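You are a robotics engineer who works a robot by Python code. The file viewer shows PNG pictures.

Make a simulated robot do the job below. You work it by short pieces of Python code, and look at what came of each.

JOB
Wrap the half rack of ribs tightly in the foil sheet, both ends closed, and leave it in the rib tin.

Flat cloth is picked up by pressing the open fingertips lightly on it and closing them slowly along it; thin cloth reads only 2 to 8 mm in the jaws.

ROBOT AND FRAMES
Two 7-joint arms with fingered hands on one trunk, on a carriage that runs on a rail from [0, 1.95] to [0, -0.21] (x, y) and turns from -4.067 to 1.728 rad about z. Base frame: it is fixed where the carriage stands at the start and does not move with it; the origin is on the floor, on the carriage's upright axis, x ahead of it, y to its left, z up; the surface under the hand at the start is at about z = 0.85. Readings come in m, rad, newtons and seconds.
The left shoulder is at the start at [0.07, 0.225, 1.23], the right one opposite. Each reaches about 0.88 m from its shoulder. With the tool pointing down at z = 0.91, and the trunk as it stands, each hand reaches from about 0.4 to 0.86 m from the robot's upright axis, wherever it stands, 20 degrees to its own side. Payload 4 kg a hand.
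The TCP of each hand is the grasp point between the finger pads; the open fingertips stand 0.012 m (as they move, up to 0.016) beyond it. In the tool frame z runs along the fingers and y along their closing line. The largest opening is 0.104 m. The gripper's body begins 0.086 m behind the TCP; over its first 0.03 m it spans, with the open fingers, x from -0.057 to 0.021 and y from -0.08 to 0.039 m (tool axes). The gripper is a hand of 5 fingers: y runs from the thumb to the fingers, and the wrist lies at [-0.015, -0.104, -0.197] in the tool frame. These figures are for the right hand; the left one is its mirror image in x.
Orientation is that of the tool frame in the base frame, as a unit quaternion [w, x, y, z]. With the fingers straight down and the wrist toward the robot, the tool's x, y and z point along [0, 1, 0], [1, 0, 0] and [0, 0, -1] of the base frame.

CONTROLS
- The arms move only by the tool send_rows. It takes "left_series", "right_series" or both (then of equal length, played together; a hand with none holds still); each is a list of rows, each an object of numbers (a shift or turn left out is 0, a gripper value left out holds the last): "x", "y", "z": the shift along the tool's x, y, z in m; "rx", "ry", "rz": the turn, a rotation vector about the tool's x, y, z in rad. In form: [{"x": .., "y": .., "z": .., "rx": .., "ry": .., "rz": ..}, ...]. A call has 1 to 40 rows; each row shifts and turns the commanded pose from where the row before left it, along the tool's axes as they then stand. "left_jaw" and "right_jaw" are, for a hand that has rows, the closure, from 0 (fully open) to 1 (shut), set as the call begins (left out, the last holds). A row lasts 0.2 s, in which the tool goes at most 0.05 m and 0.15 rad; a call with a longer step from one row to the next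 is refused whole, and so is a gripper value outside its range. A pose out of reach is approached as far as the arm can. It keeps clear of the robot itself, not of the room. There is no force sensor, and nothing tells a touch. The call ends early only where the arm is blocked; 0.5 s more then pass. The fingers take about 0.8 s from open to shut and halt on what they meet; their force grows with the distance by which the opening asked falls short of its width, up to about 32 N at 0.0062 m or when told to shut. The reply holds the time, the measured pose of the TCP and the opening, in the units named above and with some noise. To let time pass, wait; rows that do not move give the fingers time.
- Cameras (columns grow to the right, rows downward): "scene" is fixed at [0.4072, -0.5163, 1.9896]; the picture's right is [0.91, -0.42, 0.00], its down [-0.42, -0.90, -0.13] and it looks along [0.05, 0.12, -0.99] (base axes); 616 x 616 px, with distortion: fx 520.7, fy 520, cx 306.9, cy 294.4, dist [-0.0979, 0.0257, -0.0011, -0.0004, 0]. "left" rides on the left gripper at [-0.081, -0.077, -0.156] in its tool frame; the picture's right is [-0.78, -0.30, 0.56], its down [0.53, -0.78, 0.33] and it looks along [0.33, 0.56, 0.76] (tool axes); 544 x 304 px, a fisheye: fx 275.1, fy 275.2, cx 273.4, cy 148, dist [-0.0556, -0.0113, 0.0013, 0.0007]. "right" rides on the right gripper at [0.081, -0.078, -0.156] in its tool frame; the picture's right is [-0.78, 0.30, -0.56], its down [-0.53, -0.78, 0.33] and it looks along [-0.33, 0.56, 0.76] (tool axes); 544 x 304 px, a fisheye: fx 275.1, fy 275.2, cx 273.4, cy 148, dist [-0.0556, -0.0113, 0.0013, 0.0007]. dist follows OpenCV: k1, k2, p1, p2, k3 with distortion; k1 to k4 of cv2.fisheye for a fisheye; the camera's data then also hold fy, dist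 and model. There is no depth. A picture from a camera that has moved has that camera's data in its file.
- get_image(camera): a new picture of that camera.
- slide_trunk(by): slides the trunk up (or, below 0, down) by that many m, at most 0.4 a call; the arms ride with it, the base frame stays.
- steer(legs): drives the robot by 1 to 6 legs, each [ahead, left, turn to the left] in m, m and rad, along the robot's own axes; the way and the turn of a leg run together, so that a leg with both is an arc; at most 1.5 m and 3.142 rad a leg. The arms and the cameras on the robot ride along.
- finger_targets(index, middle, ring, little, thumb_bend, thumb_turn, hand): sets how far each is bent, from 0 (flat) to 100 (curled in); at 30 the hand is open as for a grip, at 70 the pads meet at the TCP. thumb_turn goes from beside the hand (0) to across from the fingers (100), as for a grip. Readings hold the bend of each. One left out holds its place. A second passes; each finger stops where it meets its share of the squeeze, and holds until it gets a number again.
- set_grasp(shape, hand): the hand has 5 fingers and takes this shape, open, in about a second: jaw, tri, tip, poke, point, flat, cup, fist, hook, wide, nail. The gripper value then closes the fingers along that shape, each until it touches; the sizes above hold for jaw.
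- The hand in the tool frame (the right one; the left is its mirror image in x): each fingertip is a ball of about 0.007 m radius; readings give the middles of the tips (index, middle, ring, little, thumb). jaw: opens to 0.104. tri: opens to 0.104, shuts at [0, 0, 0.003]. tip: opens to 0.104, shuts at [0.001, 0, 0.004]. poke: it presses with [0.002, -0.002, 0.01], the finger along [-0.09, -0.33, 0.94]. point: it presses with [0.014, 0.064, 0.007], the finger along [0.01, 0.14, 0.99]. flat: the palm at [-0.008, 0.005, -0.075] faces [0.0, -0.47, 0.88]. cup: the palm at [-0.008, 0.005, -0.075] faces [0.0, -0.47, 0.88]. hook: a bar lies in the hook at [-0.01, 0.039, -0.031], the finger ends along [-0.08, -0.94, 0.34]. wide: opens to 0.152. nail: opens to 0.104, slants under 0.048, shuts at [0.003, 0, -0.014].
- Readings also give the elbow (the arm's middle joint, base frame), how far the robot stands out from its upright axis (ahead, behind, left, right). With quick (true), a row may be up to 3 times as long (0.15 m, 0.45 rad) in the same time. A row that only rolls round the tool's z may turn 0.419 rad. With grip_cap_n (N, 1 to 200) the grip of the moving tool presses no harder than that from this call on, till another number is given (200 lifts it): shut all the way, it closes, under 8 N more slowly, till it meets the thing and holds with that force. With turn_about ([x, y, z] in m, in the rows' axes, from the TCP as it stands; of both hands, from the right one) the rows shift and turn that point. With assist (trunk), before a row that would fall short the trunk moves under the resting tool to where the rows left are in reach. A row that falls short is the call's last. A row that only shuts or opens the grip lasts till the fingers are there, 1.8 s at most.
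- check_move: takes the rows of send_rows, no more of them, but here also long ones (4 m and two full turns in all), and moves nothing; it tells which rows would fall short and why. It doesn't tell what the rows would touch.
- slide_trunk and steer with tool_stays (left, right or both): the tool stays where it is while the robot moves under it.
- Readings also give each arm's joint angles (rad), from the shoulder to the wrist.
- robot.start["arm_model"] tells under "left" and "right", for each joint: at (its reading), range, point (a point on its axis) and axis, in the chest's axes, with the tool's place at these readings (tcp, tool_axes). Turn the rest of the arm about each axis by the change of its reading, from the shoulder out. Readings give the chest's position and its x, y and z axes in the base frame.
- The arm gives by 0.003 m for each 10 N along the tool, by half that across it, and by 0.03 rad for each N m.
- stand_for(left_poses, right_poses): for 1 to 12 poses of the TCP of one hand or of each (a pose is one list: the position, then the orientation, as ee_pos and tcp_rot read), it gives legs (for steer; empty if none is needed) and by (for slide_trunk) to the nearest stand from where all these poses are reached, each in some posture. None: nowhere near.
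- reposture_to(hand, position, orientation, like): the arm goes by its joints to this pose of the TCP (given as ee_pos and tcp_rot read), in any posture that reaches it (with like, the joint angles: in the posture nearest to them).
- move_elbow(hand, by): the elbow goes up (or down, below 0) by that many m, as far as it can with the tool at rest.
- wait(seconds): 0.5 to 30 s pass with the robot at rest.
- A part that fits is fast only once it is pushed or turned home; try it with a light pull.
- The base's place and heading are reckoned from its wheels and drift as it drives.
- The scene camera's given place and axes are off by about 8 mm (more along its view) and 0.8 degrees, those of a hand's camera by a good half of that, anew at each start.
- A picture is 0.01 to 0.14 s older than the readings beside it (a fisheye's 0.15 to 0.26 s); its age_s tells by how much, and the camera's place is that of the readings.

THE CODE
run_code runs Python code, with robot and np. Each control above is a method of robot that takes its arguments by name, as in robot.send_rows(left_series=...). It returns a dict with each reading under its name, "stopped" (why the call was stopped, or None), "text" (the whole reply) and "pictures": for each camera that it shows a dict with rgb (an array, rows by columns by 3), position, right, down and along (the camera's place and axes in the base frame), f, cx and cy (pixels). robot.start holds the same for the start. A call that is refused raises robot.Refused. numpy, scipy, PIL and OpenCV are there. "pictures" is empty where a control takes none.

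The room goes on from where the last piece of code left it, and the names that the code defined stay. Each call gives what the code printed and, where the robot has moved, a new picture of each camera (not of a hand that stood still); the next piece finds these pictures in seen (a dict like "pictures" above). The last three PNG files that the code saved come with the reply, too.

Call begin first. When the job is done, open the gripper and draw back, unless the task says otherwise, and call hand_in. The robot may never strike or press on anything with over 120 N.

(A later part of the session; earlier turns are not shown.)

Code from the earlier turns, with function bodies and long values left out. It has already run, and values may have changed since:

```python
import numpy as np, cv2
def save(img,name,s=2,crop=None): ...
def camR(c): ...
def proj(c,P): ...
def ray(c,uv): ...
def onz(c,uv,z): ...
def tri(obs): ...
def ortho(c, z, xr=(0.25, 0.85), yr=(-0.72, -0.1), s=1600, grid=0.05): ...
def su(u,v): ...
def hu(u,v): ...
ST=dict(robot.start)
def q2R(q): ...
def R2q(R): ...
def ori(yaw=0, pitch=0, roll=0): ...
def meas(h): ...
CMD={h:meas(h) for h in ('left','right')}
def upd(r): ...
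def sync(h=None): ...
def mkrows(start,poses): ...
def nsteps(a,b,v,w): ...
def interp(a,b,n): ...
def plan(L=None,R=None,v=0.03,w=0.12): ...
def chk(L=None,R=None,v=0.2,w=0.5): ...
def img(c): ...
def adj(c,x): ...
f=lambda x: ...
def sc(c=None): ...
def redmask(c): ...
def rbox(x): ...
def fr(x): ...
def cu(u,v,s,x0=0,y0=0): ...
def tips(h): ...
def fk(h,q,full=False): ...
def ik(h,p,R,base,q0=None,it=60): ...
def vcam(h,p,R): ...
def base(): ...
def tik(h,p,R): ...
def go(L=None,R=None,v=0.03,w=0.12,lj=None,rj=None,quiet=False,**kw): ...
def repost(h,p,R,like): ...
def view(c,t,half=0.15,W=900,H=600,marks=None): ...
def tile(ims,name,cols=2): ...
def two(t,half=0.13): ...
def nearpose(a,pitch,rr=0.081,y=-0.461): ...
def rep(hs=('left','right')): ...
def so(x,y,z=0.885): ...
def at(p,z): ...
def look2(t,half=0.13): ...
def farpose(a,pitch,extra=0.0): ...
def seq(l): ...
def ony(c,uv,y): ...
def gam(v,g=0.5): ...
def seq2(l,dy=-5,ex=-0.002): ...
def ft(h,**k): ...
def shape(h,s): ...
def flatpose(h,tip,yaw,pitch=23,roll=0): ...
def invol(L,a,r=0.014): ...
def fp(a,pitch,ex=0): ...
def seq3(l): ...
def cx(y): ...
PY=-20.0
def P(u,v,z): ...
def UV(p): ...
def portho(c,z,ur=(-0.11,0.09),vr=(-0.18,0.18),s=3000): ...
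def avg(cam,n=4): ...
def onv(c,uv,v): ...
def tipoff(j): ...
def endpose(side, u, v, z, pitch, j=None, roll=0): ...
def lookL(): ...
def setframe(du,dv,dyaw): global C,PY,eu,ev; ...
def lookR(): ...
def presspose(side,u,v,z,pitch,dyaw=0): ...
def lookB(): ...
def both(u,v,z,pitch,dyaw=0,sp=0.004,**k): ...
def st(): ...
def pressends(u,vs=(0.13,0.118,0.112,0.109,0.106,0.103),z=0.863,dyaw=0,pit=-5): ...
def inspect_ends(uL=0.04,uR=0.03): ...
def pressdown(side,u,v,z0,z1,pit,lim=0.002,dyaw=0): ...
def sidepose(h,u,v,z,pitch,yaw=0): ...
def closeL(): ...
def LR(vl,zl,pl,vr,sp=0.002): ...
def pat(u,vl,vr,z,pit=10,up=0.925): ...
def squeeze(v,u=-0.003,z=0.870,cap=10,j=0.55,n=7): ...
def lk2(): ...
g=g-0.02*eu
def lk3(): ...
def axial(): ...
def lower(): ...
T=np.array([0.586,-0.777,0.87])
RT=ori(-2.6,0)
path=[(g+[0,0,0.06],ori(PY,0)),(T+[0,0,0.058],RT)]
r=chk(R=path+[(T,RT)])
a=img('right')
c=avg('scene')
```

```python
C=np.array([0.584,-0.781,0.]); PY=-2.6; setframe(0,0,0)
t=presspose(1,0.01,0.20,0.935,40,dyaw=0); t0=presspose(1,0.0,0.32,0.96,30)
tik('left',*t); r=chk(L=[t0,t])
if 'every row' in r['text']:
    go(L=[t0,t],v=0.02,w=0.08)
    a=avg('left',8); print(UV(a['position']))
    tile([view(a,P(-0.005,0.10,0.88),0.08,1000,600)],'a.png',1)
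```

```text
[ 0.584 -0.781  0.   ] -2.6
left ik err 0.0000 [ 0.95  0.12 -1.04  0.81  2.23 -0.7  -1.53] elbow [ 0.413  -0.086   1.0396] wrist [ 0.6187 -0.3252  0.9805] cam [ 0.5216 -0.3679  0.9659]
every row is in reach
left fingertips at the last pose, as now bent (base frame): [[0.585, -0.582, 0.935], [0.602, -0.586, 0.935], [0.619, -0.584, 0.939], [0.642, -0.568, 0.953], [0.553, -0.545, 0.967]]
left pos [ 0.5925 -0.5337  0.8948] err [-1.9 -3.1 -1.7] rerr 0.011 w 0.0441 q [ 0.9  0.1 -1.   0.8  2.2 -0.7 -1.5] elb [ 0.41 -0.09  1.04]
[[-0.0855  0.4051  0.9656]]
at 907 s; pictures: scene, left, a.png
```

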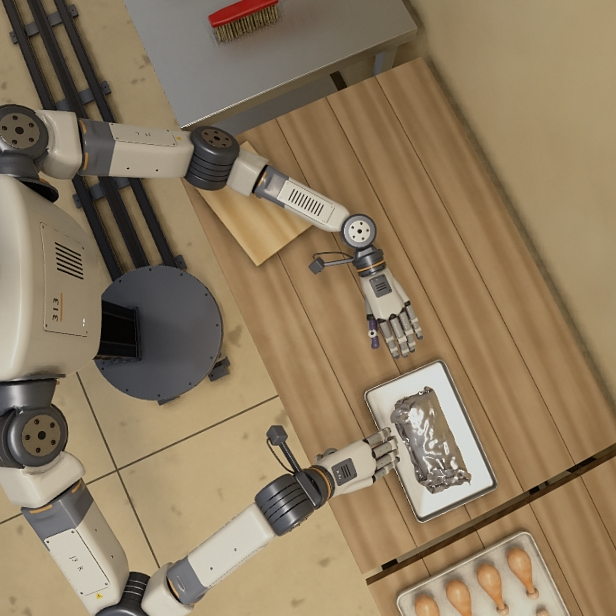

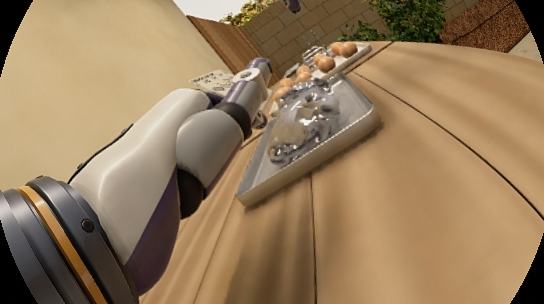

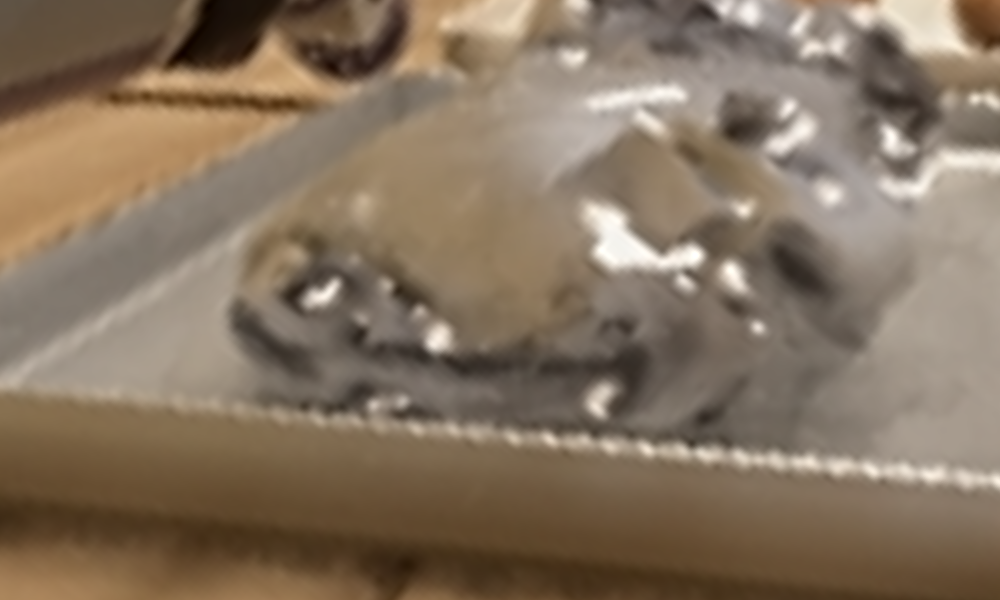

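```python
go(L=presspose(1,0.0,0.32,0.98,30),v=0.02,w=0.08,quiet=True)
shape('right','jaw'); go(R=[(None,None)]*6,rj=0.68,grip_cap_n=12); print(ST['right_fingertips'])
go(R=(P(-0.004,0.06,0.96),ori(PY,0)),v=0.02,w=0.08,quiet=True)
for vv in (0.06,0.025,-0.01,-0.04):
    go(R=(P(-0.004,vv,0.93),None),v=0.015,quiet=True)
    go(R=[(P(-0.004,vv,0.907),None),(P(-0.004,vv,0.899),None)],v=0.008,quiet=True); print(vv,UV(tips('right'))[:,2],(meas('right')[0]-CMD['right'][0])[2])
    go(R=(P(-0.004,vv,0.93),None),v=0.015,quiet=True)
go(R=(P(-0.004,-0.04,0.96),None),v=0.015,quiet=True)
t=(np.array([0.50,-0.93,0.985]),ori(35,10)); tik('right',*t); chk(R=t)
save(view(avg('right'),T+[0,0,0.01],0.15,1000,700),'a.png',1)
```

```text
right jaw [30.0, 30.0, 30.0, 25.0, 27.0, 97.0] [[0.0052, 0.0592, 0.0029], [-0.0115, 0.0593, 0.0041], [-0.028, 0.0597, 0.0005], [-0.0449, 0.0608, -0.0219], [-0.0002, -0.059, 0.0015]]
right pos [ 0.4283 -0.6985  0.994 ] err [-1.7  1.5  4. ] rerr 0.004 w 0.0346 q [ 0.6  1.2 -0.6  2.   1.  -1.   0.4] elb [-0.02 -0.77  1.12]
[[0.0056, 0.0243, 0.0043], [-0.0111, 0.0238, 0.0039], [-0.0266, 0.0247, -0.0003], [-0.0426, 0.0274, -0.0118], [0.0002, -0.024, 0.0024]]
0.06 [0.8969 0.8972 0.9013 0.9128 0.8976] 0.0021999999999999797
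0.025 [0.8977 0.898  0.9021 0.9135 0.8982] 0.0029000000000000137
-0.01 [0.8979 0.8982 0.9023 0.9137 0.9   ] 0.0030999999999999917
-0.04 [0.8974 0.8985 0.9018 0.9132 0.8988] 0.0025999999999999357
right ik err 0.0539 [ 1.43  0.64 -0.5   0.06  1.37 -1.52 -1.62] elbow [ 0.162  -0.7313  1.1626] wrist [ 0.3967 -1.0207  1.1609] cam [ 0.3673 -0.9224  1.126 ]
right hand would fall short: row 2 (row 2: the arm is stretched; short by 0.054 m and 0.262 rad; no clear posture reaches the last pose from here; it does with the tool turned by [-0.419, -0.297, -0.087] rad about the base axes; with assist the robot looks for a place from which the rows are in reach)
right fingertips at the last pose, as now bent (base frame): [[0.516, -0.909, 0.986], [0.526, -0.922, 0.986], [0.534, -0.936, 0.99], [0.543, -0.948, 1.002], [0.481, -0.941, 0.978]]
at 929 s; pictures: scene, right, left, a.png
```

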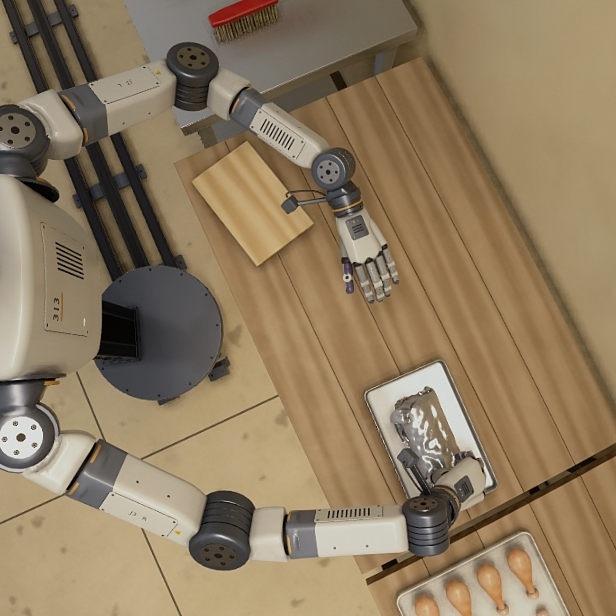

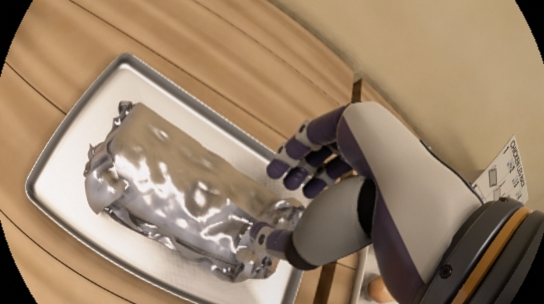

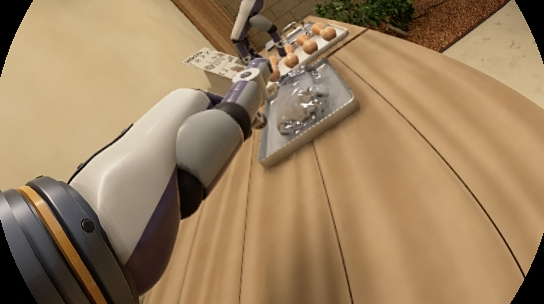

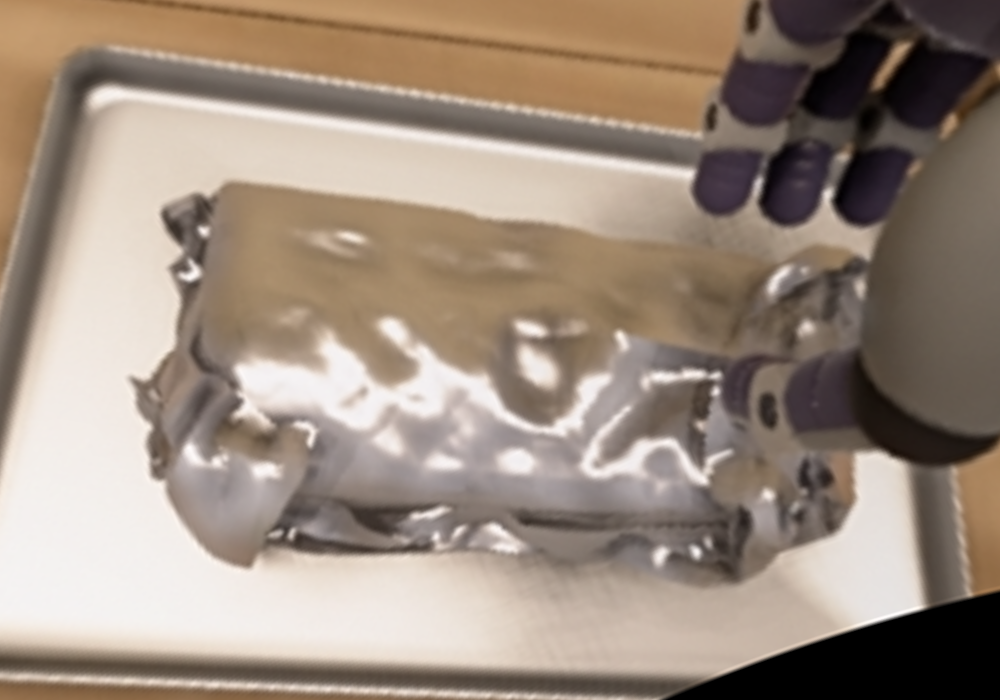

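```python
c0=avg('scene')
rp=[(np.array([0.55,-0.78,1.02]),ori(0,0)),(np.array([0.36,-0.70,1.06]),ori(5,5))]
lp=presspose(1,-0.08,0.50,1.06,10,dyaw=20)
r=chk(R=rp); r2=chk(L=lp)
if 'every row' in r['text'] and 'every row' in r2['text']:
    go(R=rp,rj=0.0,v=0.025,w=0.1); go(L=lp,v=0.025,w=0.1)
    shape('left','jaw'); upd(robot.wait(seconds=8))
    c=avg('scene')
    tile([ortho(c0,0.88,(0.42,0.75),(-1.0,-0.55),2000),ortho(c,0.88,(0.42,0.75),(-1.0,-0.55),2000),view(avg('right'),T,0.17,900,660)],'a.png',2)
    print(ST['left_grip_width'],ST['right_grip_width'])
    save(ortho(c,0.865,(0.3,0.7),(-0.35,0.1),1500),'b.png',1)
```

```text
every row is in reach
right fingertips at the last pose, as now bent (base frame): [[0.383, -0.69, 1.06], [0.384, -0.707, 1.059], [0.385, -0.723, 1.063], [0.388, -0.738, 1.075], [0.336, -0.7, 1.056]]
every row is in reach
left fingertips at the last pose, as now bent (base frame): [[0.509, -0.286, 1.063], [0.526, -0.284, 1.061], [0.542, -0.278, 1.066], [0.56, -0.265, 1.086], [0.471, -0.282, 1.109]]
right pos [ 0.36   -0.6972  1.0599] err [ 0.   2.8 -0.1] rerr 0.003 w 0.1012 q [ 0.6  1.4 -0.5  2.1  1.4 -1.   0.2] elb [-0.07 -0.77  1.19]
left pos [ 0.4947 -0.2228  1.0519] err [-2.7 -1.8 -0. ] rerr 0.007 w 0.0441 q [ 1.5  1.2 -1.5  2.2  1.4 -0.8  0.1] elb [0.38 0.22 1.23]
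left jaw [30.0, 30.0, 30.0, 28.0, 18.0, 91.0] [[-0.0061, 0.0585, 0.0034], [0.0106, 0.0594, 0.0039], [0.0274, 0.0596, -0.0005], [0.0444, 0.0572, -0.0196], [-0.0069, -0.054, 0.0032]]
0.0989 0.1012
at 943 s; pictures: scene, right, left, a.png, b.png
```

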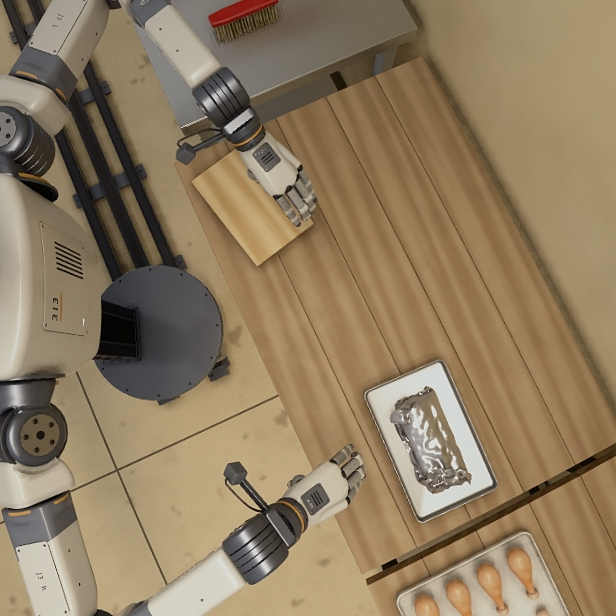

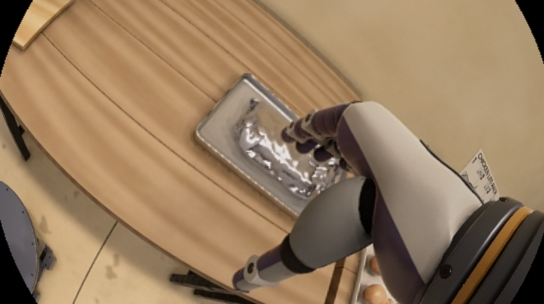

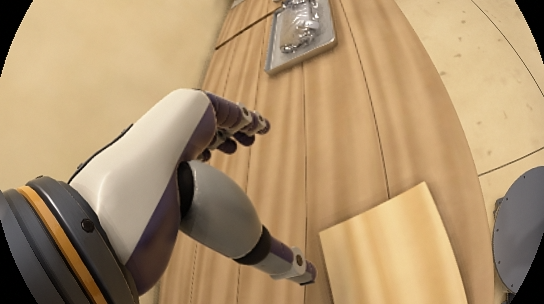

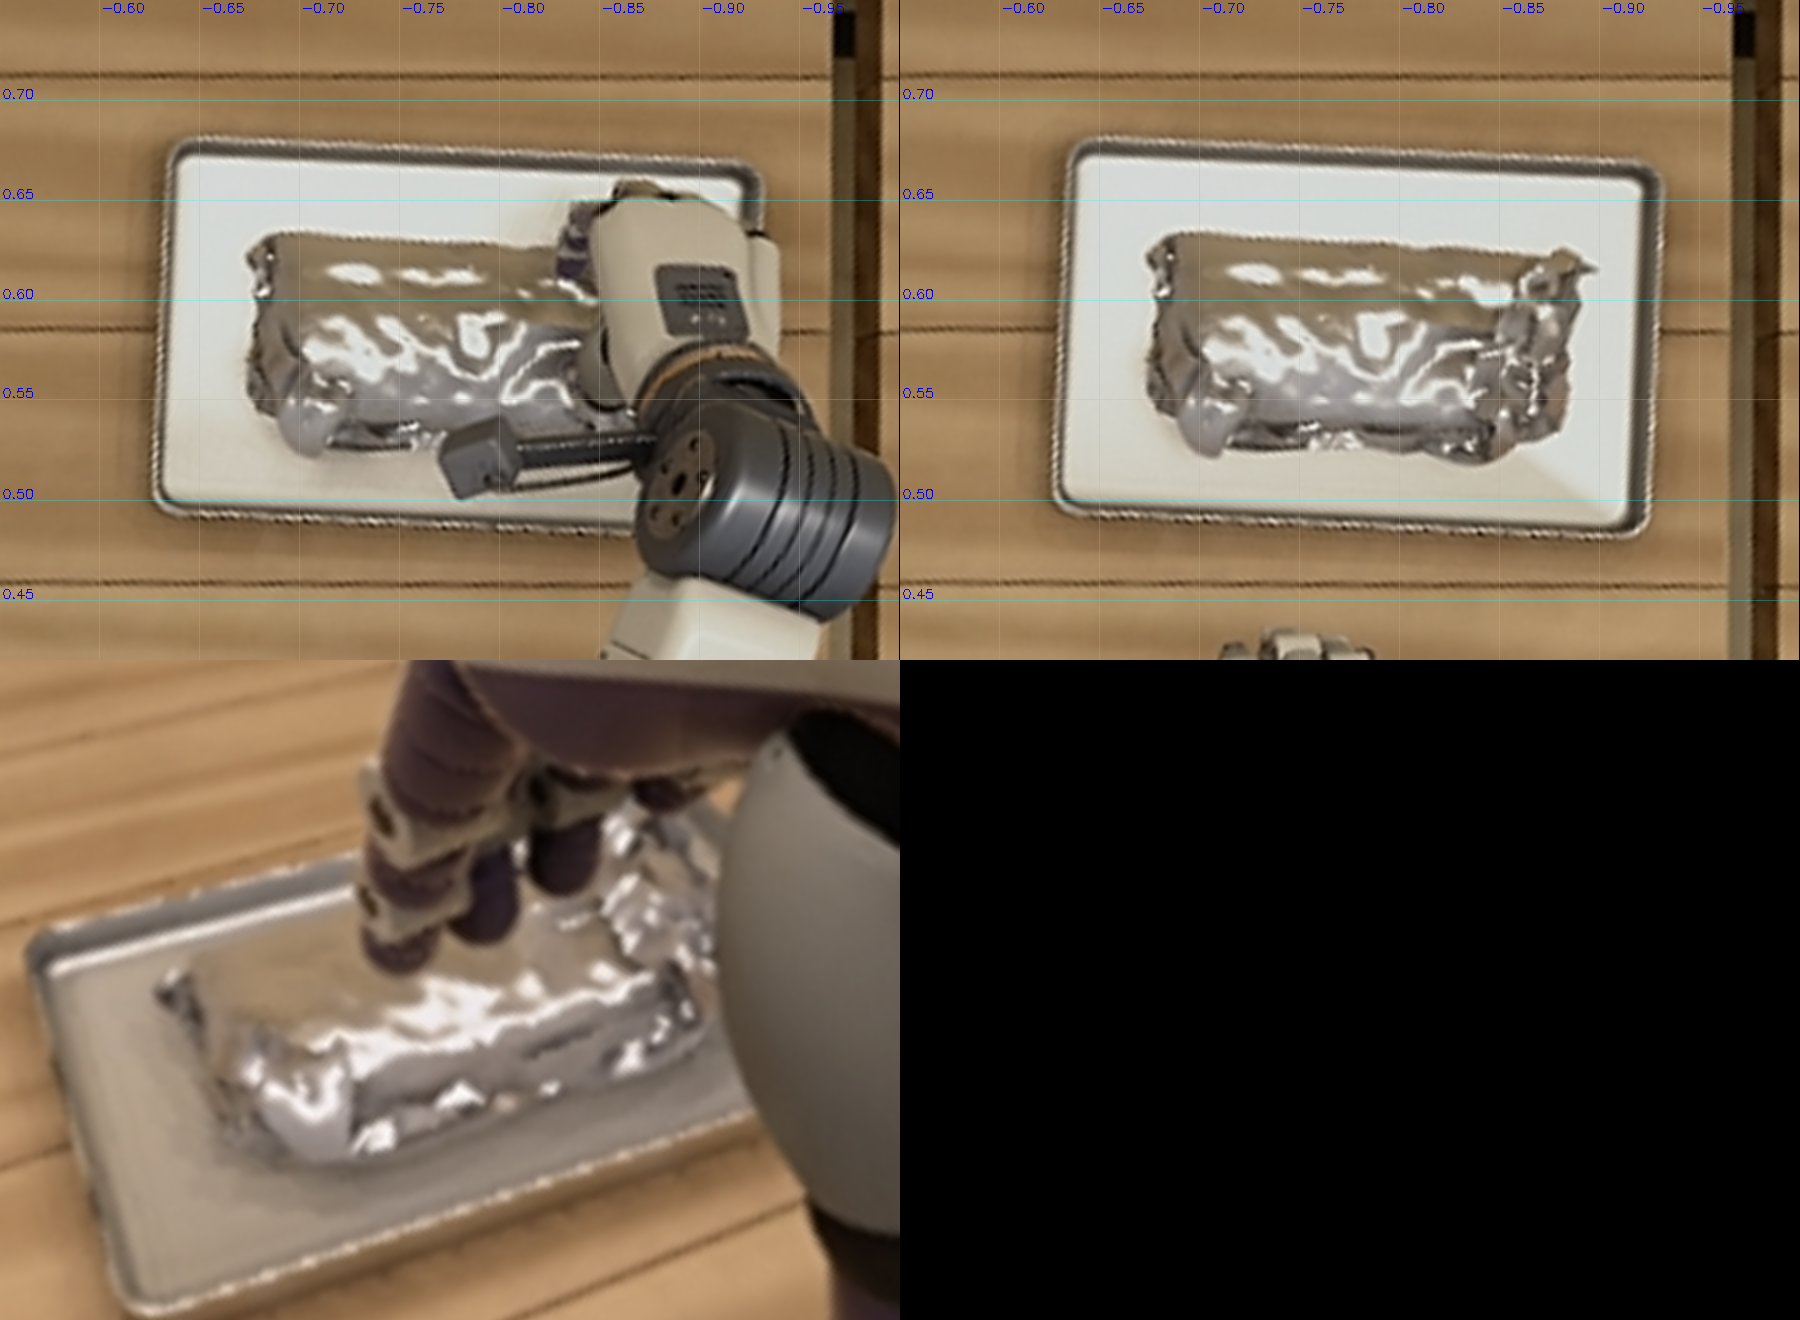

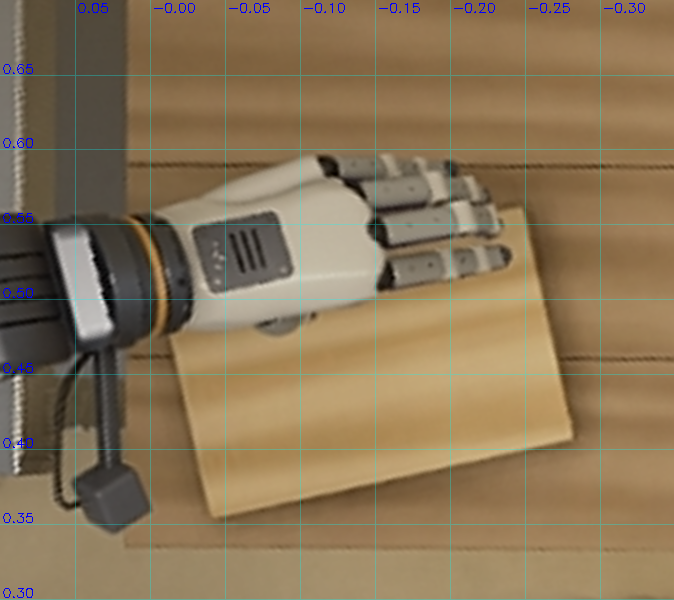

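Request:
hand_in()

```text
Handed in.
```

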